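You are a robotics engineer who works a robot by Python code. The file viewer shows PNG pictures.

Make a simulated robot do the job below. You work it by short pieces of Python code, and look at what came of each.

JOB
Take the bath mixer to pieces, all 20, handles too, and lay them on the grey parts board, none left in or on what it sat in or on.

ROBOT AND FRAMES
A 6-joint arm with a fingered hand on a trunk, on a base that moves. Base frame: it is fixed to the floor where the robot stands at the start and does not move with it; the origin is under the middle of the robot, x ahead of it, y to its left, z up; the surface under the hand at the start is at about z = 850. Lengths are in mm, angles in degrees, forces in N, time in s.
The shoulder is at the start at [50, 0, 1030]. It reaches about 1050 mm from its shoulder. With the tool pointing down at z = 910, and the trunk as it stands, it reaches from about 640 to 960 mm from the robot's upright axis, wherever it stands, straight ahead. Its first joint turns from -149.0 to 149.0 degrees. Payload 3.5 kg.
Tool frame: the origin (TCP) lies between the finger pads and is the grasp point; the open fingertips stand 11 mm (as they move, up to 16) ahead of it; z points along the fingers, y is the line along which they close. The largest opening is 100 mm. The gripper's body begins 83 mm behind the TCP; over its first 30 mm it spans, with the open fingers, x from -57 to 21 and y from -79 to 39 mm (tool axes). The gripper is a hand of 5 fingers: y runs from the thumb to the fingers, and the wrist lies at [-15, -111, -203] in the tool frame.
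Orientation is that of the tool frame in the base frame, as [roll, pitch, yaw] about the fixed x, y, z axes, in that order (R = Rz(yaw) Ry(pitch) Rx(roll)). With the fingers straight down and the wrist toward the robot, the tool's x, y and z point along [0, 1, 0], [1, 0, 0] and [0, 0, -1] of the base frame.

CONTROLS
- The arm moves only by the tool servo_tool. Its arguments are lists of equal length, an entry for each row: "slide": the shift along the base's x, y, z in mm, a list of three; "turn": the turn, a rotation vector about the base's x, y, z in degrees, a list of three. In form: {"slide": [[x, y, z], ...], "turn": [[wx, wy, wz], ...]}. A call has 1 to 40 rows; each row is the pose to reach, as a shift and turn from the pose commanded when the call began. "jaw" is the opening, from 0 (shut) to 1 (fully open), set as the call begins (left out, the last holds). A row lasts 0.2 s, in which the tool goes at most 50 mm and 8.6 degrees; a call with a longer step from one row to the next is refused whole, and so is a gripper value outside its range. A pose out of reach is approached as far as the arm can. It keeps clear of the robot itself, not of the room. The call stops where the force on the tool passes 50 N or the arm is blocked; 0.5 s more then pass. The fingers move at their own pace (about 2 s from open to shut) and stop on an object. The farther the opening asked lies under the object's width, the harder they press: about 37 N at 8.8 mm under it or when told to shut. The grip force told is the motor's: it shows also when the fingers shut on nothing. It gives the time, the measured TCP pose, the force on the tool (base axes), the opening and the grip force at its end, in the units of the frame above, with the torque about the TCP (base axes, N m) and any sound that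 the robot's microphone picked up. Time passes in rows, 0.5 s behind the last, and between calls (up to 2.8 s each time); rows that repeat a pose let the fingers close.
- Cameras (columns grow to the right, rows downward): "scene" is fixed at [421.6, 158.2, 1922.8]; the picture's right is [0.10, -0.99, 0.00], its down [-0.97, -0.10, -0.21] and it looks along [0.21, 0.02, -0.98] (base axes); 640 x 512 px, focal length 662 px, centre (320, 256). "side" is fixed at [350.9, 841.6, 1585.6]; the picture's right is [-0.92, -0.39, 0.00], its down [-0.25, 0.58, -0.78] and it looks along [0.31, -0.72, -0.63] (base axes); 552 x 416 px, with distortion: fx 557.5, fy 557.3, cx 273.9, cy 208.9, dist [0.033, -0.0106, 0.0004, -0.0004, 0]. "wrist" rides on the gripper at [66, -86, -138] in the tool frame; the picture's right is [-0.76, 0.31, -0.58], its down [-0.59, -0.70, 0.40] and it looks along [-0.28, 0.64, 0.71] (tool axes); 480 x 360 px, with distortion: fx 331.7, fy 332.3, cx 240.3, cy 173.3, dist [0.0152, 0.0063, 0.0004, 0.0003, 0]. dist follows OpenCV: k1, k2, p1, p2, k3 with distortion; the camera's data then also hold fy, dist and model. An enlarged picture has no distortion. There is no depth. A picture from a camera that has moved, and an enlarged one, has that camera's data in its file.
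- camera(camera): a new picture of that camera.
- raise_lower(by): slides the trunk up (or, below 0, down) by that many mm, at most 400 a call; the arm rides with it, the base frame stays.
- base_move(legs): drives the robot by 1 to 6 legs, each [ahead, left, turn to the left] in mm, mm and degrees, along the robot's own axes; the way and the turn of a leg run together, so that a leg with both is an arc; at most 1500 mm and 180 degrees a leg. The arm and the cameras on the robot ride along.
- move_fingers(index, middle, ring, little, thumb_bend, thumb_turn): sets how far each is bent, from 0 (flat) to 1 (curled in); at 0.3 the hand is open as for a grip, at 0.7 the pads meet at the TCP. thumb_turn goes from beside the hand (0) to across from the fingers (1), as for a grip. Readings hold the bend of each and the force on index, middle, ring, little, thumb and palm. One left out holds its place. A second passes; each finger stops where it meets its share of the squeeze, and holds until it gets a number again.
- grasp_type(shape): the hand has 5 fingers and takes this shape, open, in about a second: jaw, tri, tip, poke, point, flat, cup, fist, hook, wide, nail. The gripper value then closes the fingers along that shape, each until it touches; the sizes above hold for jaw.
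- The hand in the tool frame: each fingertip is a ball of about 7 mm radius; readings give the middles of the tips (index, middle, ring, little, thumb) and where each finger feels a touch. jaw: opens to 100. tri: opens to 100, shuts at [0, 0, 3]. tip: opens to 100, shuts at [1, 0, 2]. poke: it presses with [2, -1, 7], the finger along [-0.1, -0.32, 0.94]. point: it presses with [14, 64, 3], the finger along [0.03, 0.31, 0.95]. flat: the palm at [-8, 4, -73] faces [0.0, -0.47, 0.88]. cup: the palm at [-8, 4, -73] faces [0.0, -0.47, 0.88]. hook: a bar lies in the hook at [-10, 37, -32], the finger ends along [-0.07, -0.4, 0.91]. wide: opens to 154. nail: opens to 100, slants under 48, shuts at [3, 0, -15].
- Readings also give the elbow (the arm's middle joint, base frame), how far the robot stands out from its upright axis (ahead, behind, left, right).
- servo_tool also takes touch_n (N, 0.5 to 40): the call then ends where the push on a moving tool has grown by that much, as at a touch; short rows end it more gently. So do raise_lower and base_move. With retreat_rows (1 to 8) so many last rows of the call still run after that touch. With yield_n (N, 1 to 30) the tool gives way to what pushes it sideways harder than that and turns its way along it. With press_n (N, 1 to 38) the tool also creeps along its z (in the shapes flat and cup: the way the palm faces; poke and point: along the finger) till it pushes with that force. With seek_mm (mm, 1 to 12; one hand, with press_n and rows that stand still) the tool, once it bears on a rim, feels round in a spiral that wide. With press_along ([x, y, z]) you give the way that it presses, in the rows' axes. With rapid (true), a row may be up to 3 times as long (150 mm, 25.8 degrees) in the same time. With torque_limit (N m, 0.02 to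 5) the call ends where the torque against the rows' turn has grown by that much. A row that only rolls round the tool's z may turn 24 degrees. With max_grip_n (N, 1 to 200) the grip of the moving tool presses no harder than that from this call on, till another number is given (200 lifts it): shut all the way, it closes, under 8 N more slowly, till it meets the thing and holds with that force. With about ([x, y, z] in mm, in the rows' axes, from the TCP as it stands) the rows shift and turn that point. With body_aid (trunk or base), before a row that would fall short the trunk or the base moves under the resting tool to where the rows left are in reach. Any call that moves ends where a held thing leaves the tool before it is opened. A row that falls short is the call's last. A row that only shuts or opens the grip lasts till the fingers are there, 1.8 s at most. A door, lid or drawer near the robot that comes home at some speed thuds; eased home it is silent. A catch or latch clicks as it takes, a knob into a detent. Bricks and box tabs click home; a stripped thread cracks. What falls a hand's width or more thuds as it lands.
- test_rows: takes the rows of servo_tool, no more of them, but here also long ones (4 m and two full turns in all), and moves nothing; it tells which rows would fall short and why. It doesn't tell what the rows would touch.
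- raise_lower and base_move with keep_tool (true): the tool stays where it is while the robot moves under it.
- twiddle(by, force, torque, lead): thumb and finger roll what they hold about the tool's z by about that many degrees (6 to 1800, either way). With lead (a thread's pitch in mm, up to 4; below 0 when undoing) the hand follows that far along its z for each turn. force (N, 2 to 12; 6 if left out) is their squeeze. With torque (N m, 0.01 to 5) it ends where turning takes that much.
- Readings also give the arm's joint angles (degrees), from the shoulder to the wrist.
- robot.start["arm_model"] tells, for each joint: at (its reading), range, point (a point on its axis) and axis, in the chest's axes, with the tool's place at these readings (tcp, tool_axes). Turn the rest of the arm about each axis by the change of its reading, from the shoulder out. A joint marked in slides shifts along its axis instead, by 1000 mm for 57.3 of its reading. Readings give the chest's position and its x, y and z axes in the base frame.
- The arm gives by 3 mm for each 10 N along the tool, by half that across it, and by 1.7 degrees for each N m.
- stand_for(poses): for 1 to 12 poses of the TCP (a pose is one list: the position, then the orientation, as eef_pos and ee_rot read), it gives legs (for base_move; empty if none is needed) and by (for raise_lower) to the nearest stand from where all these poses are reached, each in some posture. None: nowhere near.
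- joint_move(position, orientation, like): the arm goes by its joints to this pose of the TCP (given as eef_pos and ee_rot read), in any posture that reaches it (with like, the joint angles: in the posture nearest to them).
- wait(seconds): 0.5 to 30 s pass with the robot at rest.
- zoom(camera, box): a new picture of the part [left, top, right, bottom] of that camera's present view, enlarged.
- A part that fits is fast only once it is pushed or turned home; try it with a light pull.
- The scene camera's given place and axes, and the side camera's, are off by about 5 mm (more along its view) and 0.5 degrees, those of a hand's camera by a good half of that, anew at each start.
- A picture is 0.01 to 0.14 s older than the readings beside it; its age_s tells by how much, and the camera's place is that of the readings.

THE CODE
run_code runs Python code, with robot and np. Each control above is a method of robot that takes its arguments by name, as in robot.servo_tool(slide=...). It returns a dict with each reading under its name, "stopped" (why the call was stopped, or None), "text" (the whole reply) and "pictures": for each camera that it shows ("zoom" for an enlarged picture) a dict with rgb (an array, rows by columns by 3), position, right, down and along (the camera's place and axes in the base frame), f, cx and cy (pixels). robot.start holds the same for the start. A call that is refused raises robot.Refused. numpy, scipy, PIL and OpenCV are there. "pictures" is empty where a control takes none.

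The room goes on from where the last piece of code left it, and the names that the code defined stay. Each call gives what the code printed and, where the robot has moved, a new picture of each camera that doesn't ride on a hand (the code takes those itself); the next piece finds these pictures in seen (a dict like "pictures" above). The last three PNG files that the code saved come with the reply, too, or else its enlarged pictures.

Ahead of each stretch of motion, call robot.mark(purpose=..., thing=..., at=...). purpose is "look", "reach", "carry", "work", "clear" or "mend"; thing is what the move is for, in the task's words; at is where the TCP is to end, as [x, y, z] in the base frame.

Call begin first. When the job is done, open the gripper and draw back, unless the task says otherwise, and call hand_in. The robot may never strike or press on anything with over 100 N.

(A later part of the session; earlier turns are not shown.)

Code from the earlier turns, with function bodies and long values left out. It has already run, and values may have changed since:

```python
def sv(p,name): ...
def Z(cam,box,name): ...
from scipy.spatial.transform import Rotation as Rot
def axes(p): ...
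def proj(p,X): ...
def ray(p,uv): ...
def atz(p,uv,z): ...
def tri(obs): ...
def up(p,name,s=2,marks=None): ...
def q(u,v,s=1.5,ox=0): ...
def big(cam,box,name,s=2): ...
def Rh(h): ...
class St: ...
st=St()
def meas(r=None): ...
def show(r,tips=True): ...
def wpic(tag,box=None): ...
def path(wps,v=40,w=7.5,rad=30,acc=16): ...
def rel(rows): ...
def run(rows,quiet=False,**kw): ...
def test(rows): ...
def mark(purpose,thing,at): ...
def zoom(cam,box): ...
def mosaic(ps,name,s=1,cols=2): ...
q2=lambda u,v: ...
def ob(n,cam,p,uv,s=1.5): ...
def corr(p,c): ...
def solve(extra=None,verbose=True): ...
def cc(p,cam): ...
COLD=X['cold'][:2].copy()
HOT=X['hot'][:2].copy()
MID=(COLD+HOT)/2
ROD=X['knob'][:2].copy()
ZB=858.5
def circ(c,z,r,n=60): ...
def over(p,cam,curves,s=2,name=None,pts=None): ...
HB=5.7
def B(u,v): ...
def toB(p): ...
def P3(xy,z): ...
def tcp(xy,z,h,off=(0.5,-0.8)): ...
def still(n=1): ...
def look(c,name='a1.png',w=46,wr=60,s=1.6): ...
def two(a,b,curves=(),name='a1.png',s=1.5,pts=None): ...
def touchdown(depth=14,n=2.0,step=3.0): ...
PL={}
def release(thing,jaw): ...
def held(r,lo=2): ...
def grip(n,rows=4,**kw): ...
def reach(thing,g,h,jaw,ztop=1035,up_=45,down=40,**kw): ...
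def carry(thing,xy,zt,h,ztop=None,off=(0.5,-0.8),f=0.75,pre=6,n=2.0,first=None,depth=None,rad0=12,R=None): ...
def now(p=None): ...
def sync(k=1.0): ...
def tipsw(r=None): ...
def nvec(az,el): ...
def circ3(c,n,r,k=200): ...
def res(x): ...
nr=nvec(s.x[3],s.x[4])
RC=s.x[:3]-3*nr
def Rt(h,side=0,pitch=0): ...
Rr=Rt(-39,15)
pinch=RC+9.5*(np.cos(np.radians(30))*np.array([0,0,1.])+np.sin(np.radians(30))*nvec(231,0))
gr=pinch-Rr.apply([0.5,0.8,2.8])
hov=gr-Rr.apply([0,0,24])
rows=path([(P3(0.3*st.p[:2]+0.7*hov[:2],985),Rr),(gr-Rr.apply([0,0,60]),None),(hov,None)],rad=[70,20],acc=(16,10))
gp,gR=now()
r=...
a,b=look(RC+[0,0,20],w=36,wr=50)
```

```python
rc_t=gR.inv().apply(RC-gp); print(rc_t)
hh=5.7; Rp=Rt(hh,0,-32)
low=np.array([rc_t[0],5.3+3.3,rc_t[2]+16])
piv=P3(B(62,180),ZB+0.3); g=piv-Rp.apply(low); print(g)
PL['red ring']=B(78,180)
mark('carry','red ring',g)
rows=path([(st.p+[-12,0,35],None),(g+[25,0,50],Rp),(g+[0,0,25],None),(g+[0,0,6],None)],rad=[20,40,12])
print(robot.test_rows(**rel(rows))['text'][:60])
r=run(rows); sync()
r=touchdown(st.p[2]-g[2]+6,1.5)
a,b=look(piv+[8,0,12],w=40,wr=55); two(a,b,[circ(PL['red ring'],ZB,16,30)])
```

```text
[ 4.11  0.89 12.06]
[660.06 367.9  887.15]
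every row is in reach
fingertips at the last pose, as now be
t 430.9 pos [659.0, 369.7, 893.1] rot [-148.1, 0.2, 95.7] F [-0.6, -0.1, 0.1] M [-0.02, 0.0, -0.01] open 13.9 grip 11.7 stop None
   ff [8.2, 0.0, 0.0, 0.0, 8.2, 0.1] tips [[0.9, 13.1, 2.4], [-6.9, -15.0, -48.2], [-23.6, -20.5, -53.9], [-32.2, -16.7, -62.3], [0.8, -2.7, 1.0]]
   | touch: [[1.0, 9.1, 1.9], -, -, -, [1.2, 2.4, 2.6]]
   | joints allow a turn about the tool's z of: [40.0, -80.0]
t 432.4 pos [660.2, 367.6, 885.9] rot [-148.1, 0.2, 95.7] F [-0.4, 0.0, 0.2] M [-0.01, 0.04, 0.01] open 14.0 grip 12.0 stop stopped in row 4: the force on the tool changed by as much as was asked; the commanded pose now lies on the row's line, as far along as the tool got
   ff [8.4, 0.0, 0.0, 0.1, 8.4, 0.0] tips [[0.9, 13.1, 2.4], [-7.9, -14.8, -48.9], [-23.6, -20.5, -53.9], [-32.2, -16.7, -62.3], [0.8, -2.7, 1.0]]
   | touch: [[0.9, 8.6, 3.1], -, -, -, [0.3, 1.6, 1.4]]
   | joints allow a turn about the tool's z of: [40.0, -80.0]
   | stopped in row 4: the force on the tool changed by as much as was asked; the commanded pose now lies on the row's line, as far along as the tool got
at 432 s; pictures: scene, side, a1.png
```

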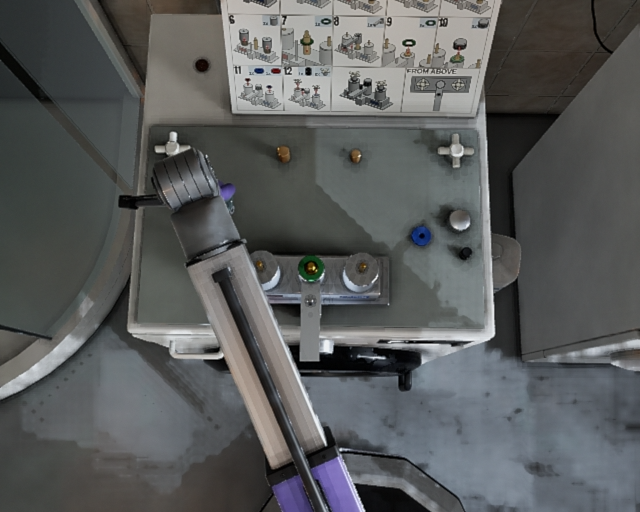

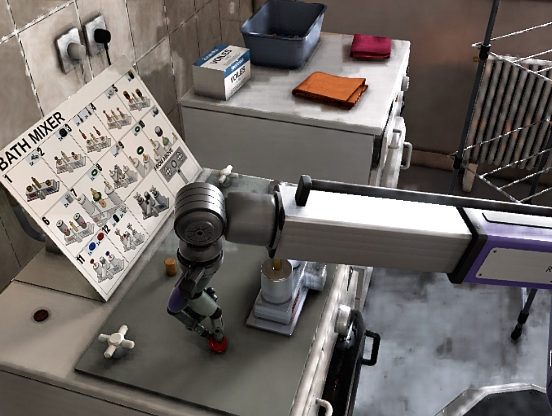

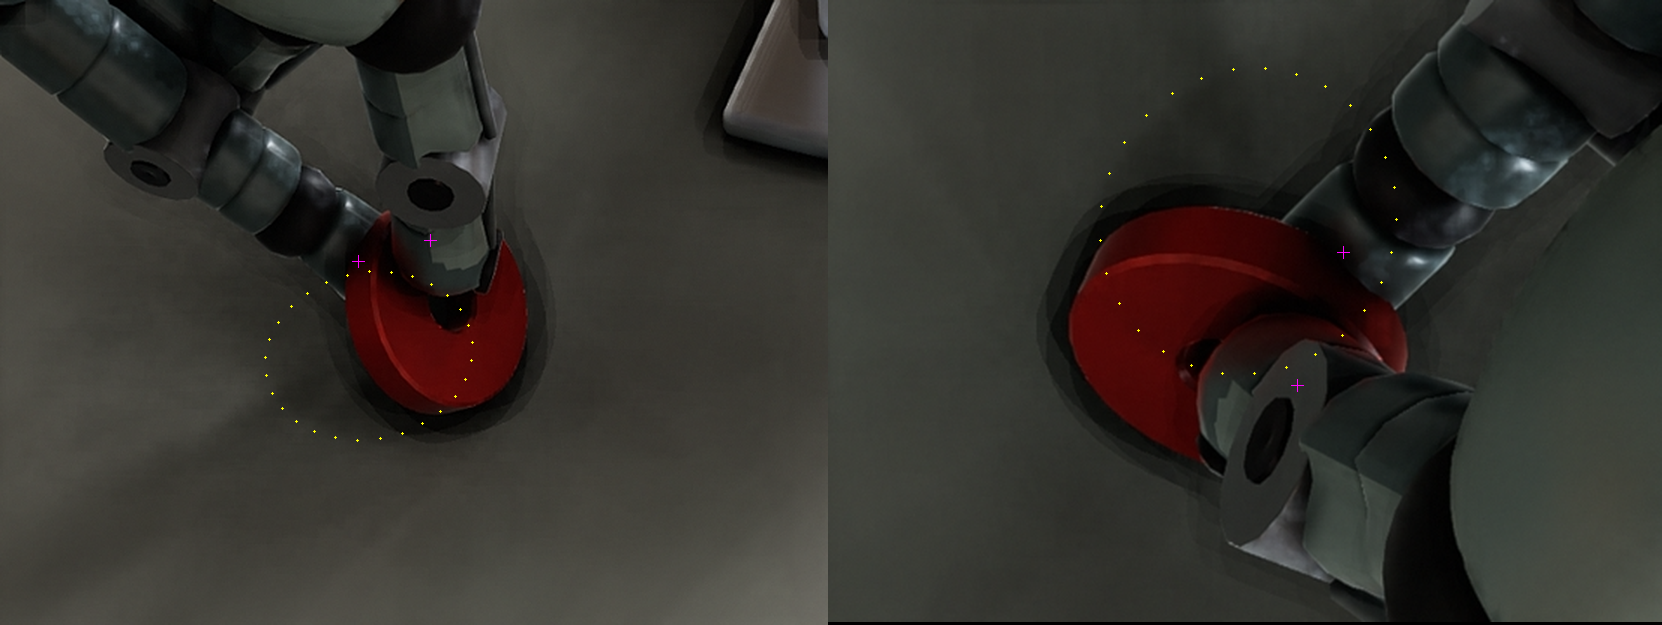

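```python
eu=np.array([np.cos(np.radians(HB)),np.sin(np.radians(HB)),0]); ev=np.array([-eu[1],eu[0],0]); ez=np.array([0,0,1.])
g=st.p+22*eu+9*ez
mark('clear','red ring',g)
r=run(still(1)+path([(st.p+13*eu+2*ez,None),(g,None)],v=8,acc=6,rad=6),jaw=0.30,quiet=True)
za=zoom('side',[180,315,260,375]); up(za,'a2.png',1.2)
H2=45; Rs=Rt(H2,10)
def gpos(c,R,off=(0.4,-0.5,3.2)): return np.array(c,float)-R.apply(off)
g=gpos(P3(HOT,943),Rs)
mark('reach','hot shroud',g); p0=st.p.copy()
rows=path([(p0+[0,0,70],None),(P3(0.5*p0[:2]+0.5*g[:2],1020),Rt(30,5,-5)),(P3(g[:2],1015),Rs),(g,None)],rad=[35,50,20],acc=(16,10))
r=run(rows,jaw=0.66); print(now()[0],g)
a,b=look(P3(HOT,950),w=46,wr=70); two(a,b,[circ(HOT,956.5,24.5,40)])
```

```text
t 438.4 pos [601.0, 257.6, 943.9] rot [179.8, -10.3, 135.2] F [0.1, -0.1, -0.4] M [-0.01, -0.02, 0.03] open 67.3 grip 0.1 stop None
   ff [0.0, 0.0, 0.1, 0.1, 0.2, 0.0] tips [[0.0, 40.5, 2.7], [-9.2, -11.6, -31.9], [-23.5, -16.7, -41.3], [-32.6, -15.6, -48.7], [0.4, -41.6, 3.0]]
   | joints allow a turn about the tool's z of: [110.0, -30.0]
[602.64 257.42 944.78] [601.88 260.23 946.08]
at 438 s; pictures: scene, side, a2.png, a1.png
```

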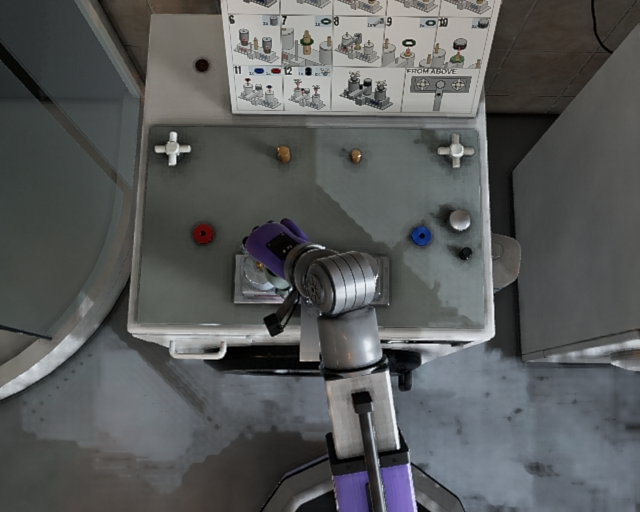

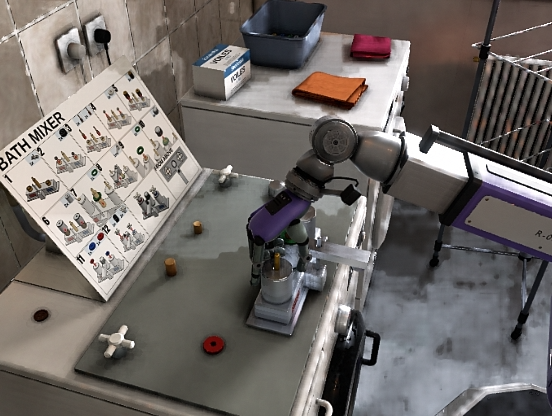

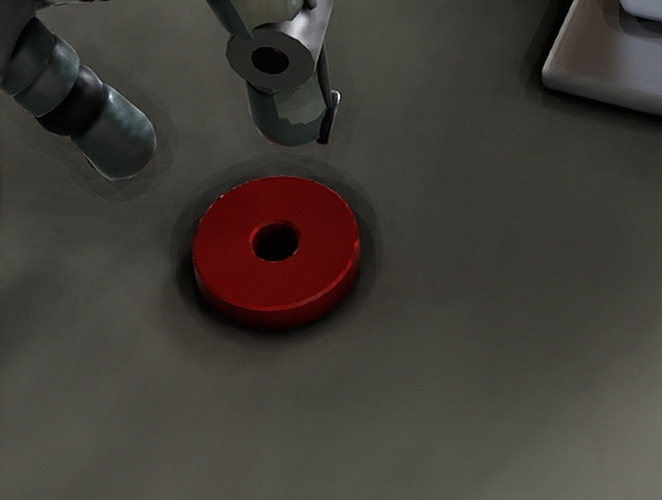

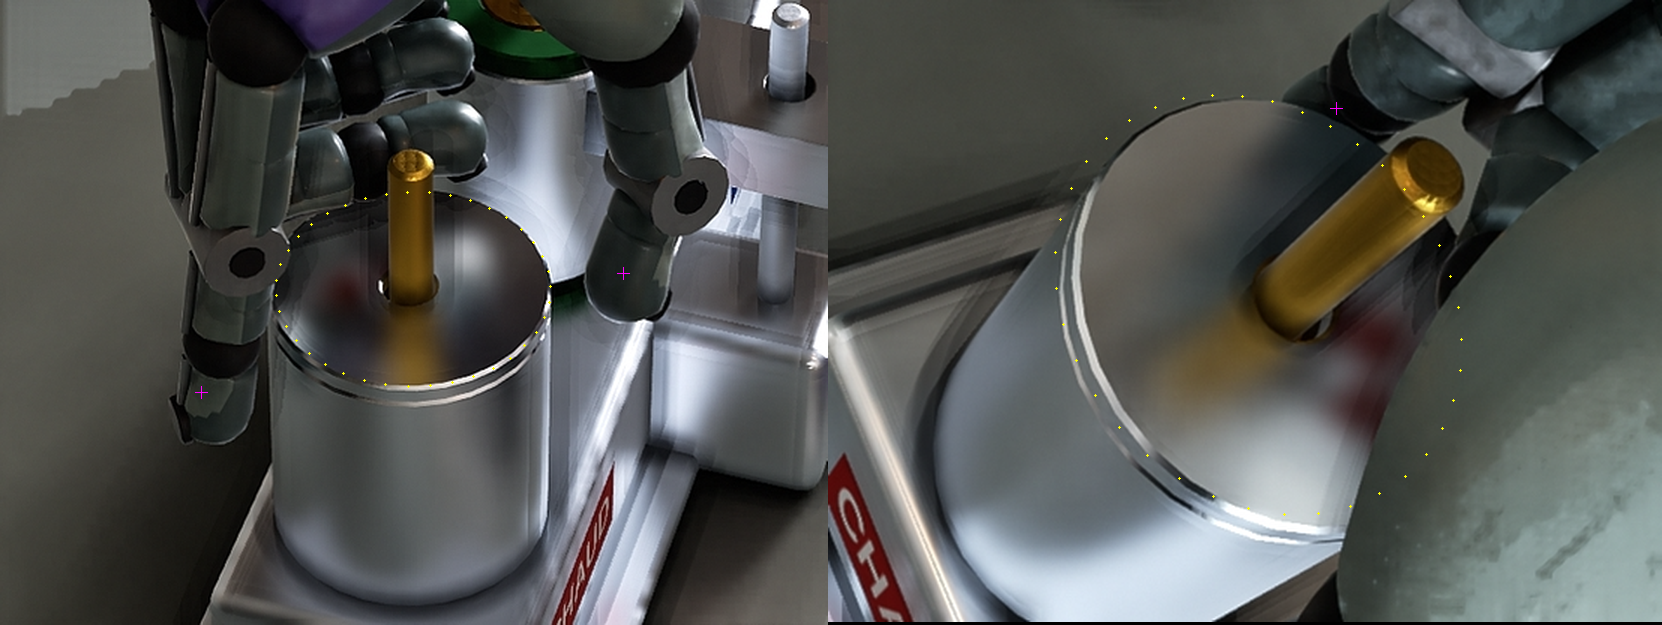

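```python
def grip(n,d=(0,0,0),rows=5):
    g=st.p+np.array(d,float)
    r=run([(g,st.R)]*rows,jaw=0.0,max_grip_n=n,quiet=True)
    for i in range(2):
        if min(r['finger forces'][0]+r['finger forces'][1],r['finger forces'][4])>0.6*n: break
        r=run(still(3),quiet=True)
    show(r); return r
r=grip(14,(0,2,2)); gp,gR=now(); print(gp)
if held(r,6):
    mark('work','hot shroud',st.p+[0,0,20])
    r=run(path([(st.p+[0,0,20],None)],v=8,acc=4),touch_n=9)
a,b=look(P3(HOT,950),w=50,wr=70); two(a,b,[circ(HOT,899,25,40)])
```

```text
t 441.0 pos [601.9, 261.5, 945.5] rot [179.9, -10.4, 135.1] F [0.8, 1.4, -0.7] M [-0.05, 0.01, 0.03] open 43.8 grip 14.1 stop None
   ff [14.7, 0.0, 0.0, 0.0, 13.0, 0.1] tips [[-0.2, 26.0, 3.6], [-7.5, -15.9, -47.1], [-23.5, -19.4, -53.3], [-32.4, -16.7, -61.6], [-0.7, -31.9, 2.7]]
   | mean force: [0.97, 1.26, 0.56]
   | touch: [[-0.6, 22.9, 2.4], -, -, -, [0.0, -26.2, 3.3]]
   | joints allow a turn about the tool's z of: [110.0, -30.0]
[602.82 262.85 946.73]
t 442.3 pos [603.4, 262.0, 967.1] rot [179.8, -10.4, 135.1] F [-0.3, 0.0, -1.2] M [0.0, 0.0, 0.04] open 42.9 grip 14.4 stop None
   ff [13.6, 0.0, 0.0, 0.0, 13.3, 0.1] tips [[-0.2, 26.0, 3.6], [-8.8, -15.8, -48.9], [-23.0, -19.0, -53.7], [-32.8, -16.2, -63.6], [-0.4, -33.5, 3.1]]
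   | touch: [[-0.1, 22.4, 2.7], -, -, -, [-0.1, -28.0, 2.8]]
   | joints allow a turn about the tool's z of: [110.0, -30.0]
at 442 s; pictures: scene, side, a1.png
```

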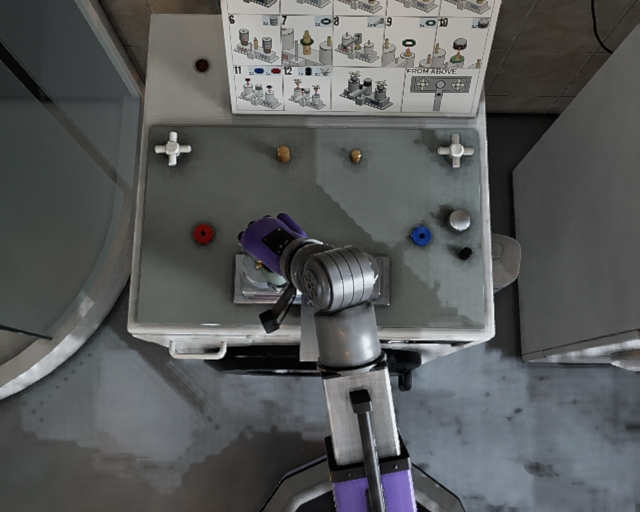

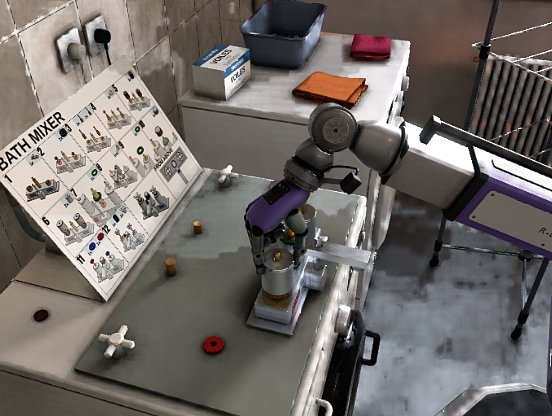

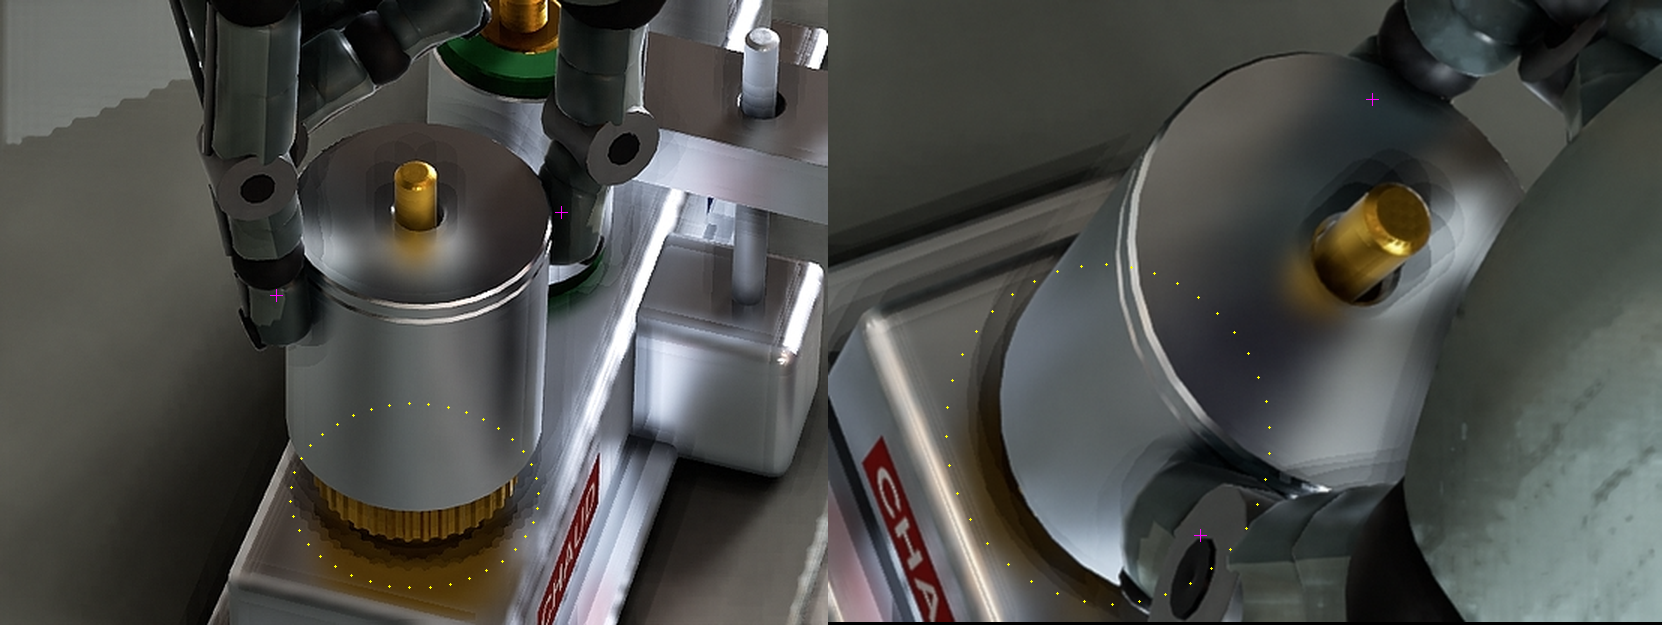

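```python
def carry2(thing,xy,base_t,R,first,ztop=None,f=0.75,pre=6,n=2.0,rad0=10,v=40,vlift=None):
    """base_t: the middle of the thing's underside in the tool frame"""
    PL[thing]=np.array(xy); g=P3(xy,ZB+0.3)-R.apply(base_t); mark('carry',thing,g)
    ztop=first if ztop is None else ztop
    wps=[(P3(st.p[:2],first),None),(P3((1-f)*st.p[:2]+f*g[:2],ztop),R),(g+[0,0,40],None),(g+[0,0,pre],None)]
    r=run(path(wps,rad=[rad0,70,25],acc=(6,14),v=v),quiet=True)
    if r['stopped']: show(r); return r
    sync(1.0)
    return touchdown(st.p[2]-g[2]+6,n)
bt=gR.inv().apply(P3(HOT,899)-gp); print(bt)
r=carry2('hot shroud',B(215,158),bt,Rs,first=1052,ztop=1040)
a,b=look(P3(PL['hot shroud'],885),w=50,wr=80); two(a,b,[circ(PL['hot shroud'],ZB,25,40)])
```

```text
[-8.68 -3.14 46.92]
t 447.2 pos [808.9, 366.5, 906.2] rot [179.9, -10.1, 135.2] F [0.9, 0.3, -0.2] M [-0.02, -0.05, 0.03] open 42.7 grip 14.4 stop stopped in row 4: the force on the tool changed by as much as was asked; the commanded pose now lies on the row's line, as far along as the tool got
   ff [14.6, 0.0, 0.0, 0.0, 14.2, 0.1] tips [[-0.2, 26.0, 3.6], [-8.8, -15.8, -48.9], [-22.9, -19.1, -54.9], [-32.8, -16.2, -63.6], [-1.4, -31.6, 2.7]]
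   | touch: [[0.1, 22.3, 3.2], -, -, -, [-0.8, -26.3, 3.2]]
   | joints allow a turn about the tool's z of: [80.0, -30.0]
   | stopped in row 4: the force on the tool changed by as much as was asked; the commanded pose now lies on the row's line, as far along as the tool got
at 447 s; pictures: scene, side, a1.png
```

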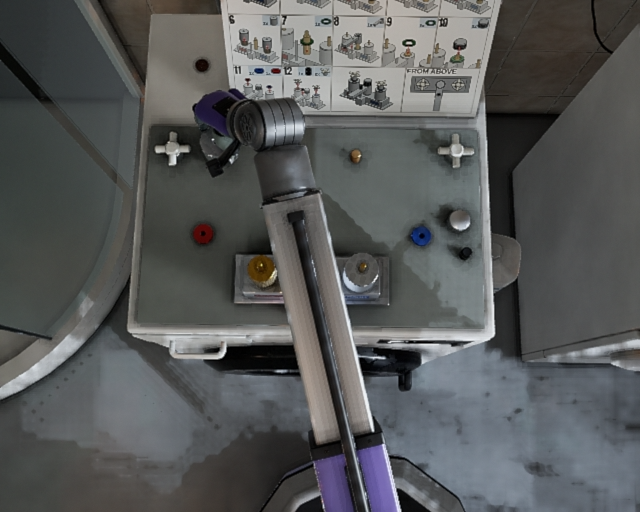

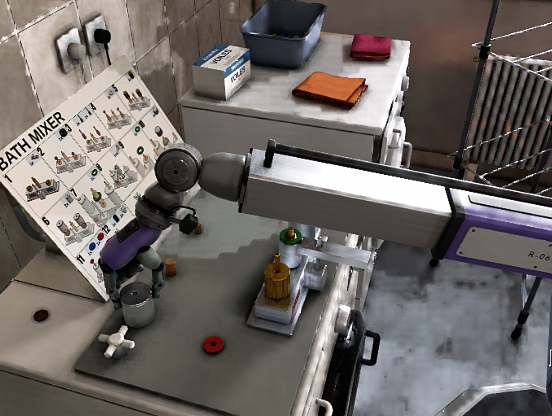

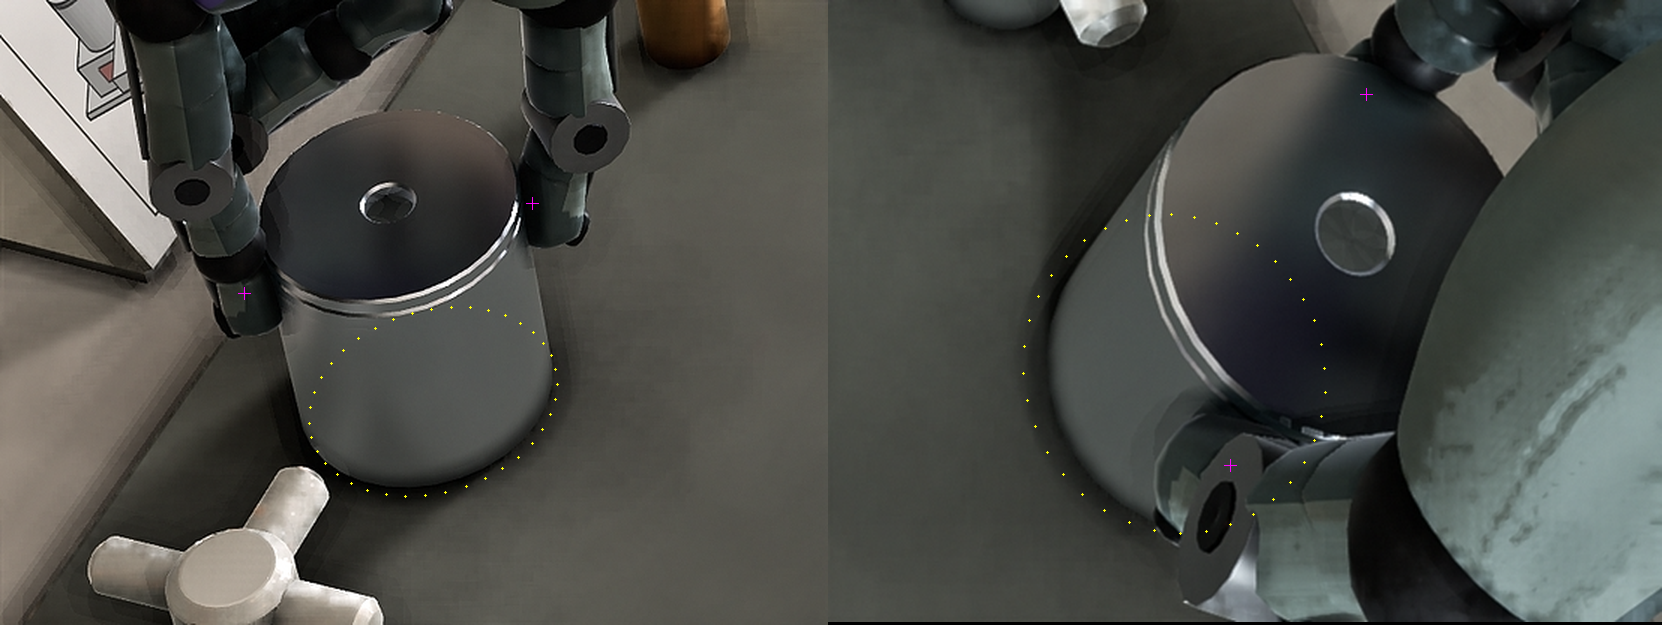

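```python
def reach2(thing,g,R,jaw,ztop=1018,up_=50,**kw):
    mark('reach',thing,g); p0=st.p.copy()
    wps=[(p0+[0,0,up_],None),(P3(0.6*p0[:2]+0.4*g[:2],ztop),None),(P3(g[:2],ztop),R),(g,None)]
    r=run(path(wps,rad=[25,70,20],acc=(16,8)),jaw=jaw,quiet=True,**kw)
    if r['stopped']: show(r)
    e=(now()[0]+meas()[0])/2-g; print('error',e); return e
release('hot shroud',0.62)
g=gpos(P3(COLD,944),Rs)
e=reach2('cold shroud',g,Rs,0.66)
a,b=look(P3(COLD,950),w=46,wr=70); two(a,b,[circ(COLD,956.5,24.5,40)])
zn=zoom('side',[240,235,320,315]); over(zn,'sd',[circ(HOT,950,20,40),circ(HOT,904,20,40)],2,'a2.png')
```

```text
error [-0.81  0.65  2.03]
at 452 s; pictures: scene, side, a1.png, a2.png
```

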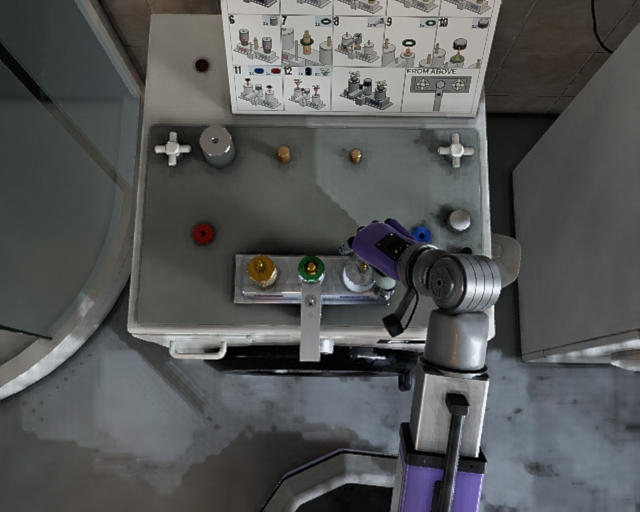

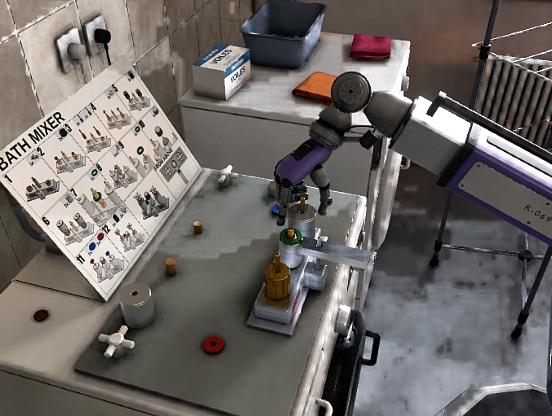

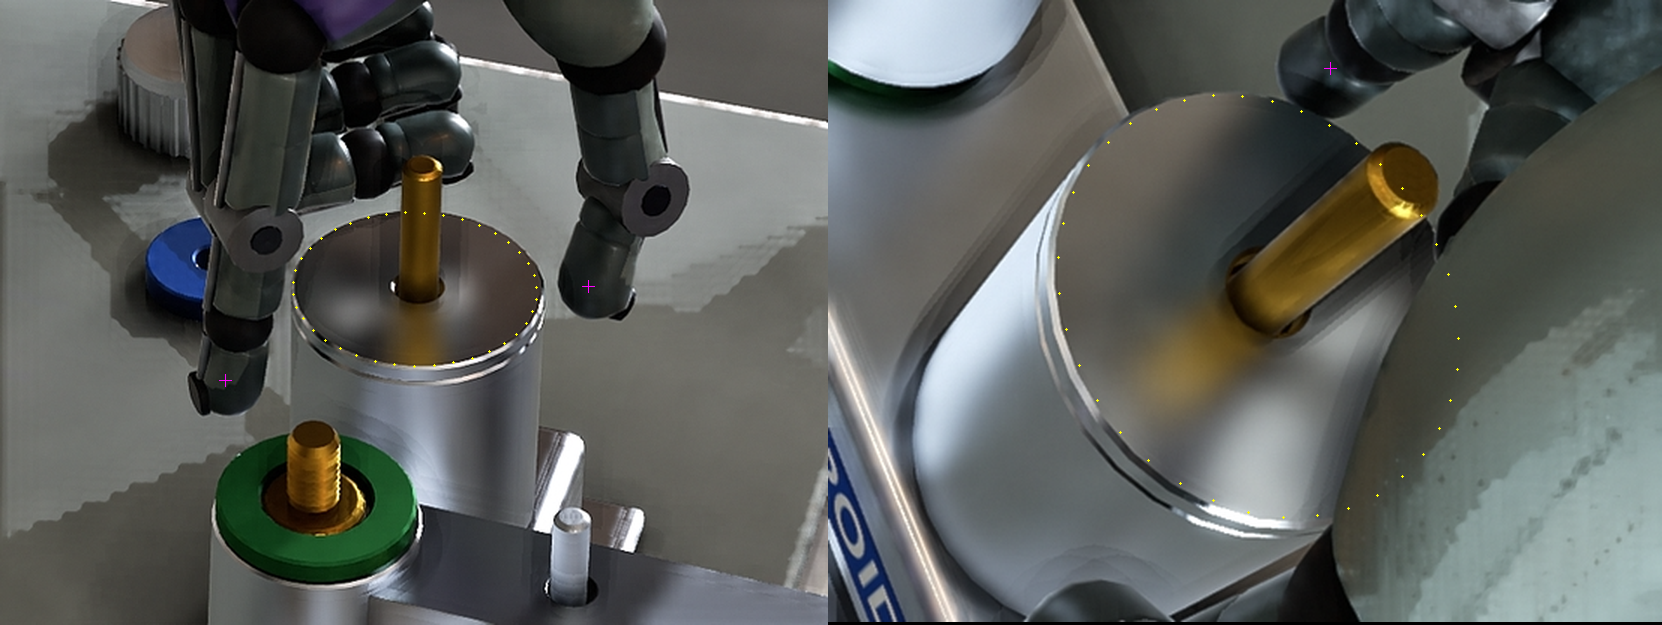

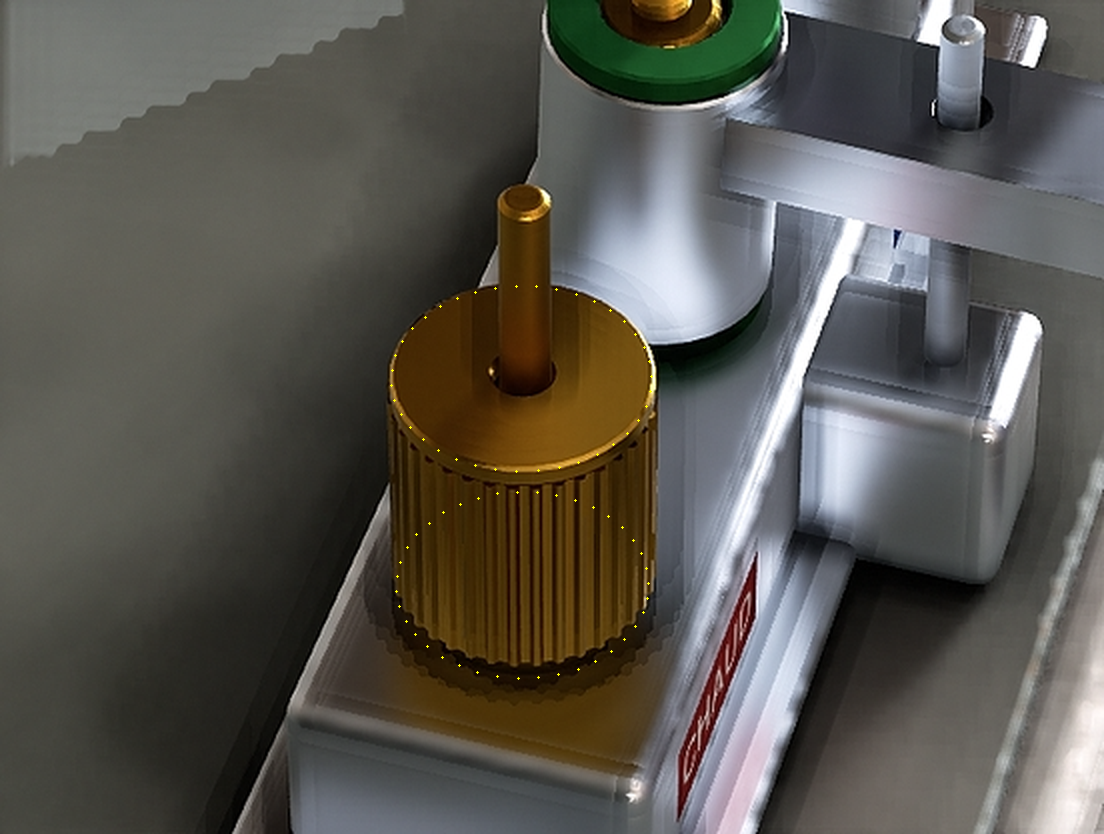

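```python
r=grip(14,-0.6*e); gp,gR=now(); print(gp)
bt=gR.inv().apply(P3(COLD,899)-gp); print(bt)
if held(r,7):
    r=carry2('cold shroud',B(215,-158),bt,Rs,first=1053,ztop=1040,v=30)
a,b=look(P3(PL['cold shroud'],885),w=50,wr=80); two(a,b,[circ(PL['cold shroud'],ZB,25,40)])
zz=zoom('scene',[240,235,380,325]); over(zz,'sc',[circ(MID,979,4,12),circ(MID,963,18.5,30),circ(ROD,975,3,10),circ(COLD,950,20,30),circ(COLD,988,3,12),circ(HOT,950,20,30),circ(HOT,988,3,12)],2,'a2.png')
```

```text
t 454.8 pos [616.9, 111.9, 947.4] rot [179.9, -10.1, 135.2] F [0.1, 0.1, -0.5] M [0.02, 0.01, 0.02] open 43.2 grip 13.6 stop None
   ff [14.0, 0.0, 0.1, 0.0, 13.3, 0.0] tips [[0.1, 25.8, 3.7], [-8.7, -15.8, -47.1], [-22.9, -20.7, -52.2], [-31.3, -16.6, -61.4], [0.9, -32.1, 2.9]]
   | mean force: [0.18, 0.35, -0.26]
   | touch: [[-0.2, 22.2, 3.2], -, -, -, [-0.3, -27.2, 2.9]]
   | joints allow a turn about the tool's z of: [120.0, -20.0]
[617.78 111.62 948.17]
[-7.29 -1.79 48.64]
t 460.2 pos [839.7, 50.1, 908.2] rot [179.9, -10.1, 135.2] F [0.5, -0.2, -1.1] M [0.02, -0.01, -0.02] open 42.3 grip 14.1 stop stopped in row 4: the force on the tool changed by as much as was asked; the commanded pose now lies on the row's line, as far along as the tool got
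   ff [12.5, 0.0, 0.0, 0.0, 12.6, 0.1] tips [[0.1, 25.8, 3.7], [-8.6, -15.7, -49.1], [-23.4, -19.9, -55.1], [-32.5, -16.9, -63.0], [0.9, -32.1, 2.9]]
   | touch: [[0.1, 22.2, 3.3], -, -, -, [0.3, -26.8, 3.3]]
   | joints allow a turn about the tool's z of: [120.0, -10.0]
   | stopped in row 4: the force on the tool changed by as much as was asked; the commanded pose now lies on the row's line, as far along as the tool got
at 460 s; pictures: scene, side, a1.png, a2.png
```

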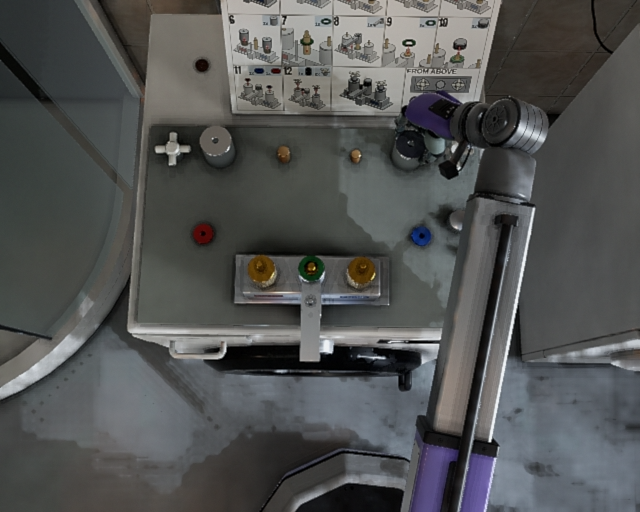

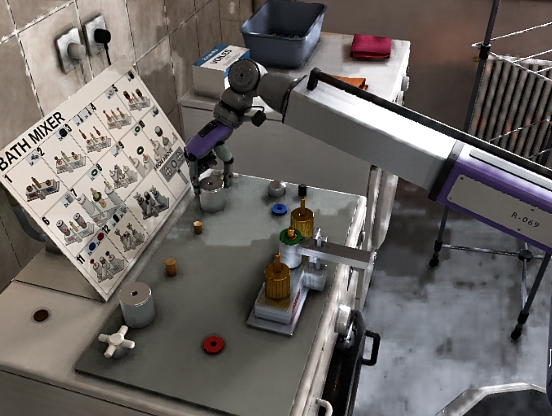

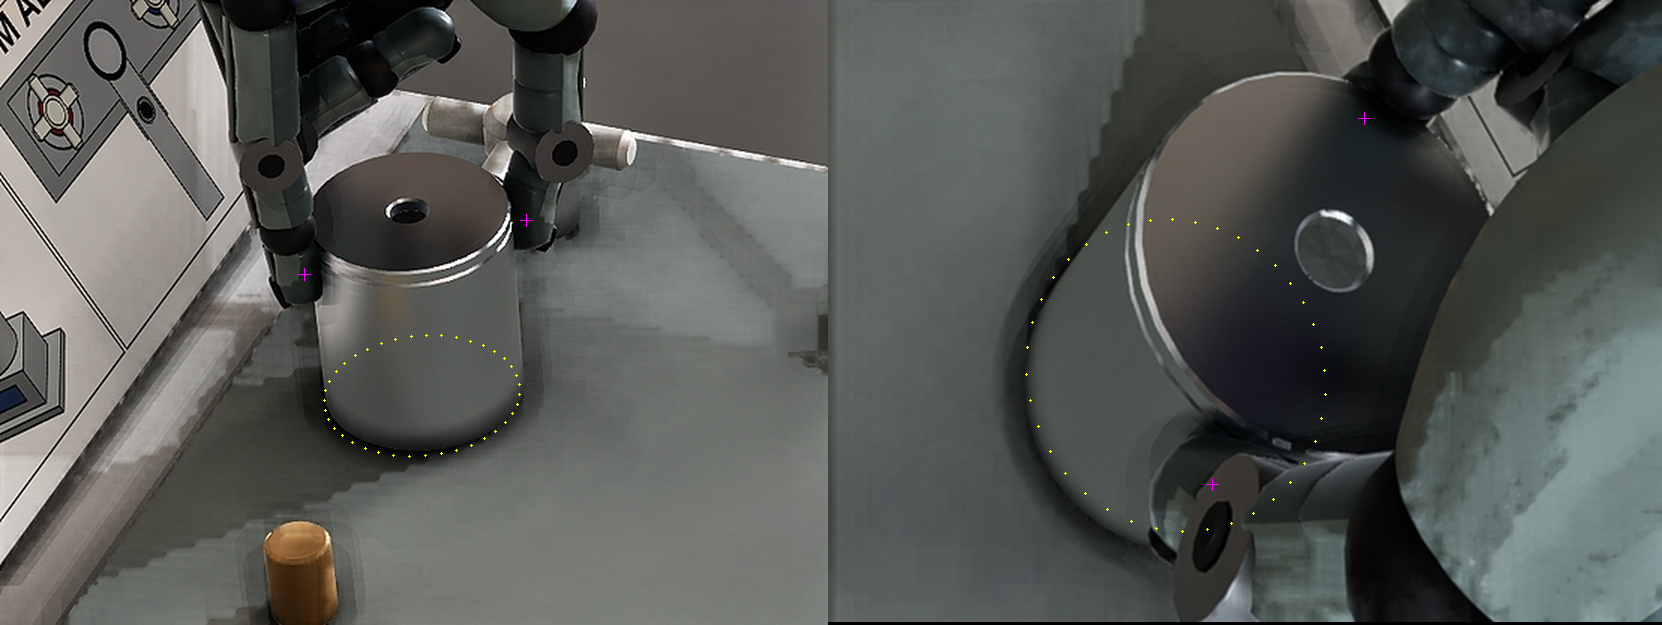

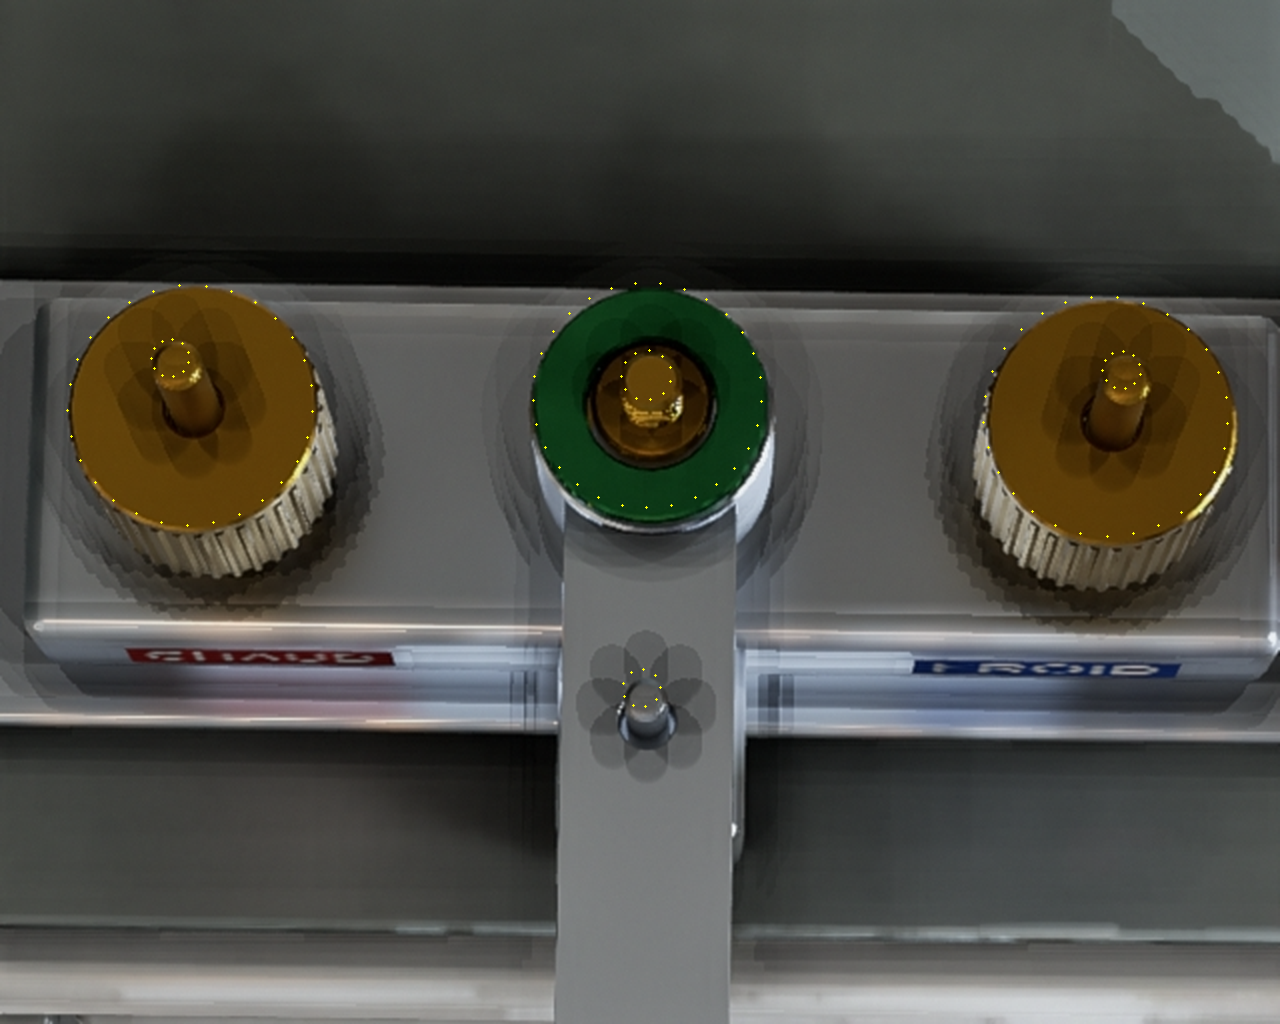

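```python
SH=-0.4*eu[:2]-0.5*ev[:2]
HOT=HOT+SH; COLD=COLD+SH; MID0=MID.copy(); CEN=MID+SH; ROD=ROD+SH
release('cold shroud',0.62)
Rn_=Rt(H2,3.5)
g=gpos(P3(COLD,940),Rn_,(0.9,-0.5,3.2))
e=reach2('cold nut',g,Rn_,0.56); show(st.last)
a,b=look(P3(COLD,950),w=46,wr=70); two(a,b,[circ(COLD,950,20,40)])
```

```text
error [1.04 0.9  0.44]
t 465.0 pos [617.6, 110.7, 943.4] rot [-179.9, -3.5, 135.1] F [0.0, -1.3, -0.1] M [0.02, 0.03, 0.0] open 58.8 grip 0.1 stop None
   ff [0.0, 0.1, 0.0, 0.0, 0.0, 0.1] tips [[0.0, 34.9, 4.1], [-8.7, -11.9, -32.8], [-23.6, -17.2, -40.4], [-33.3, -16.2, -49.0], [0.1, -36.4, 2.8]]
   | joints allow a turn about the tool's z of: [120.0, -20.0]
at 465 s; pictures: scene, side, a1.png
```

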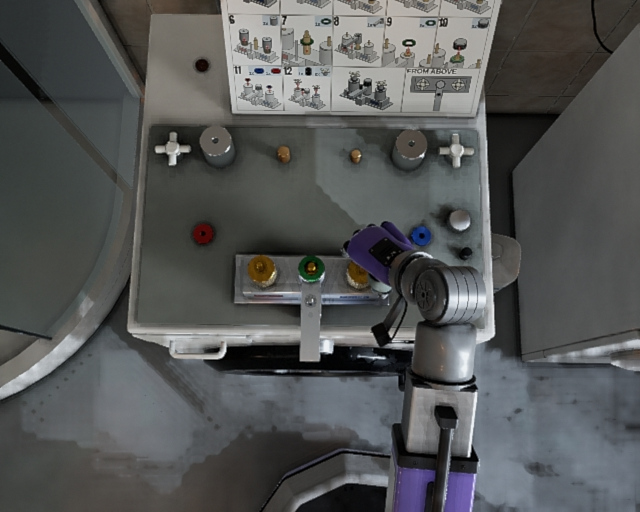

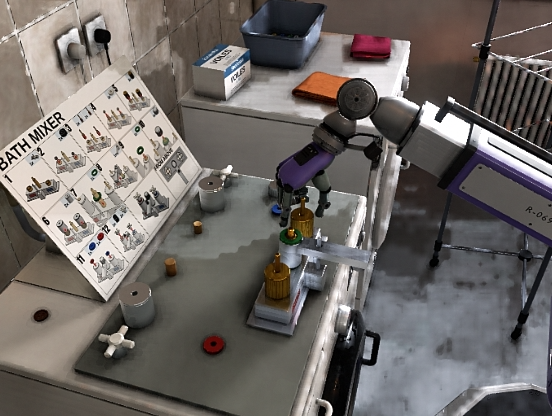

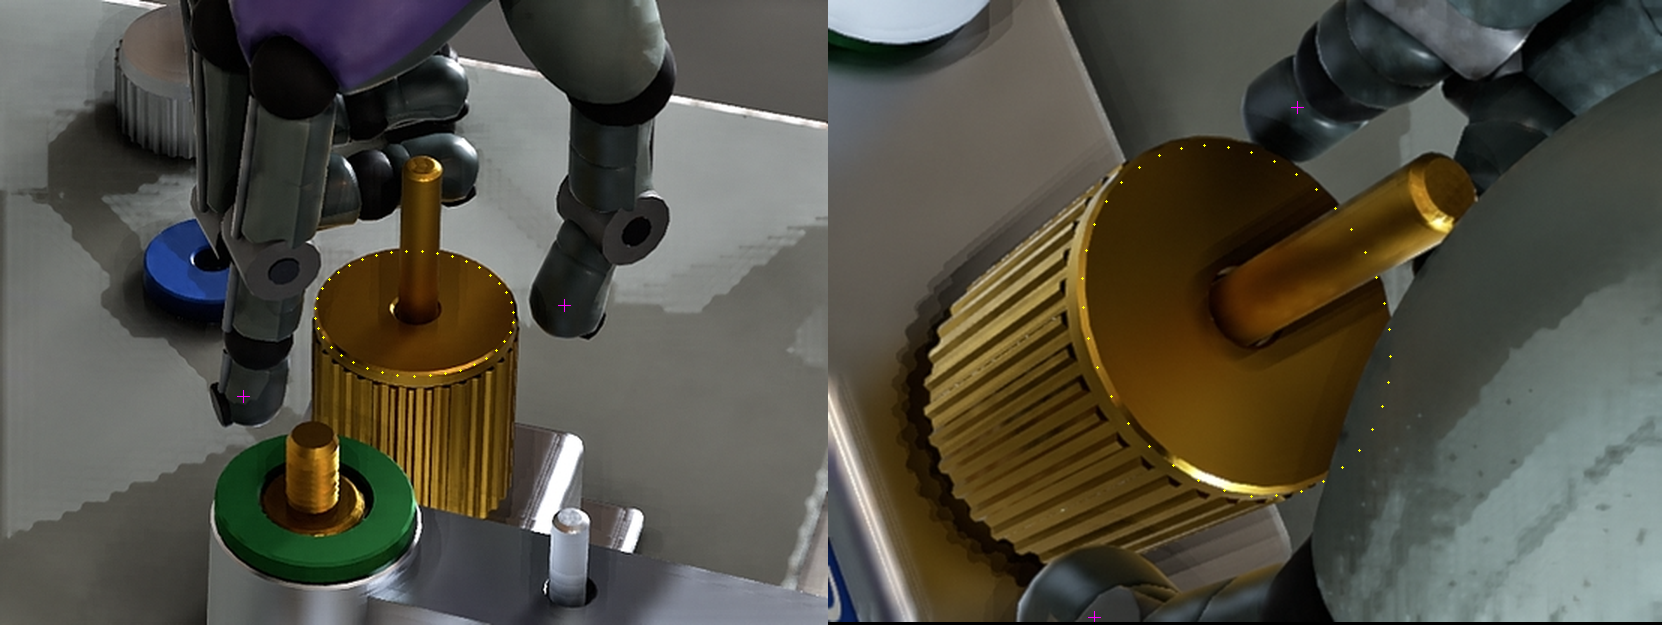

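```python
mark('work','cold nut',st.p)
r=robot.twiddle(by=-1800,force=8,lead=-1.5); st.last=r; show(r)
a,b=look(P3(COLD,950),w=46,wr=70); two(a,b,[circ(COLD,950,20,40),circ(CEN,963,18.5,30)])
```

```text
t 538.4 pos [612.5, 111.8, 947.3] rot [-179.0, -4.3, 134.7] F [-0.1, 0.0, -0.3] M [-0.01, 0.0, 0.0] open 60.8 grip 0.0 stop None
   ff [0.0, 0.3, 0.0, 0.1, 0.0, 0.0] tips [[-0.2, 39.7, 2.7], [-8.9, -11.0, -31.9], [-23.6, -17.2, -40.4], [-33.3, -16.2, -49.0], [-0.2, -40.9, 3.1]]
   | mean force: [0.33, -0.22, 0.03]
   | fingers rolled: -180.0
   | strokes: 4
at 538 s; pictures: scene, side, a1.png
```

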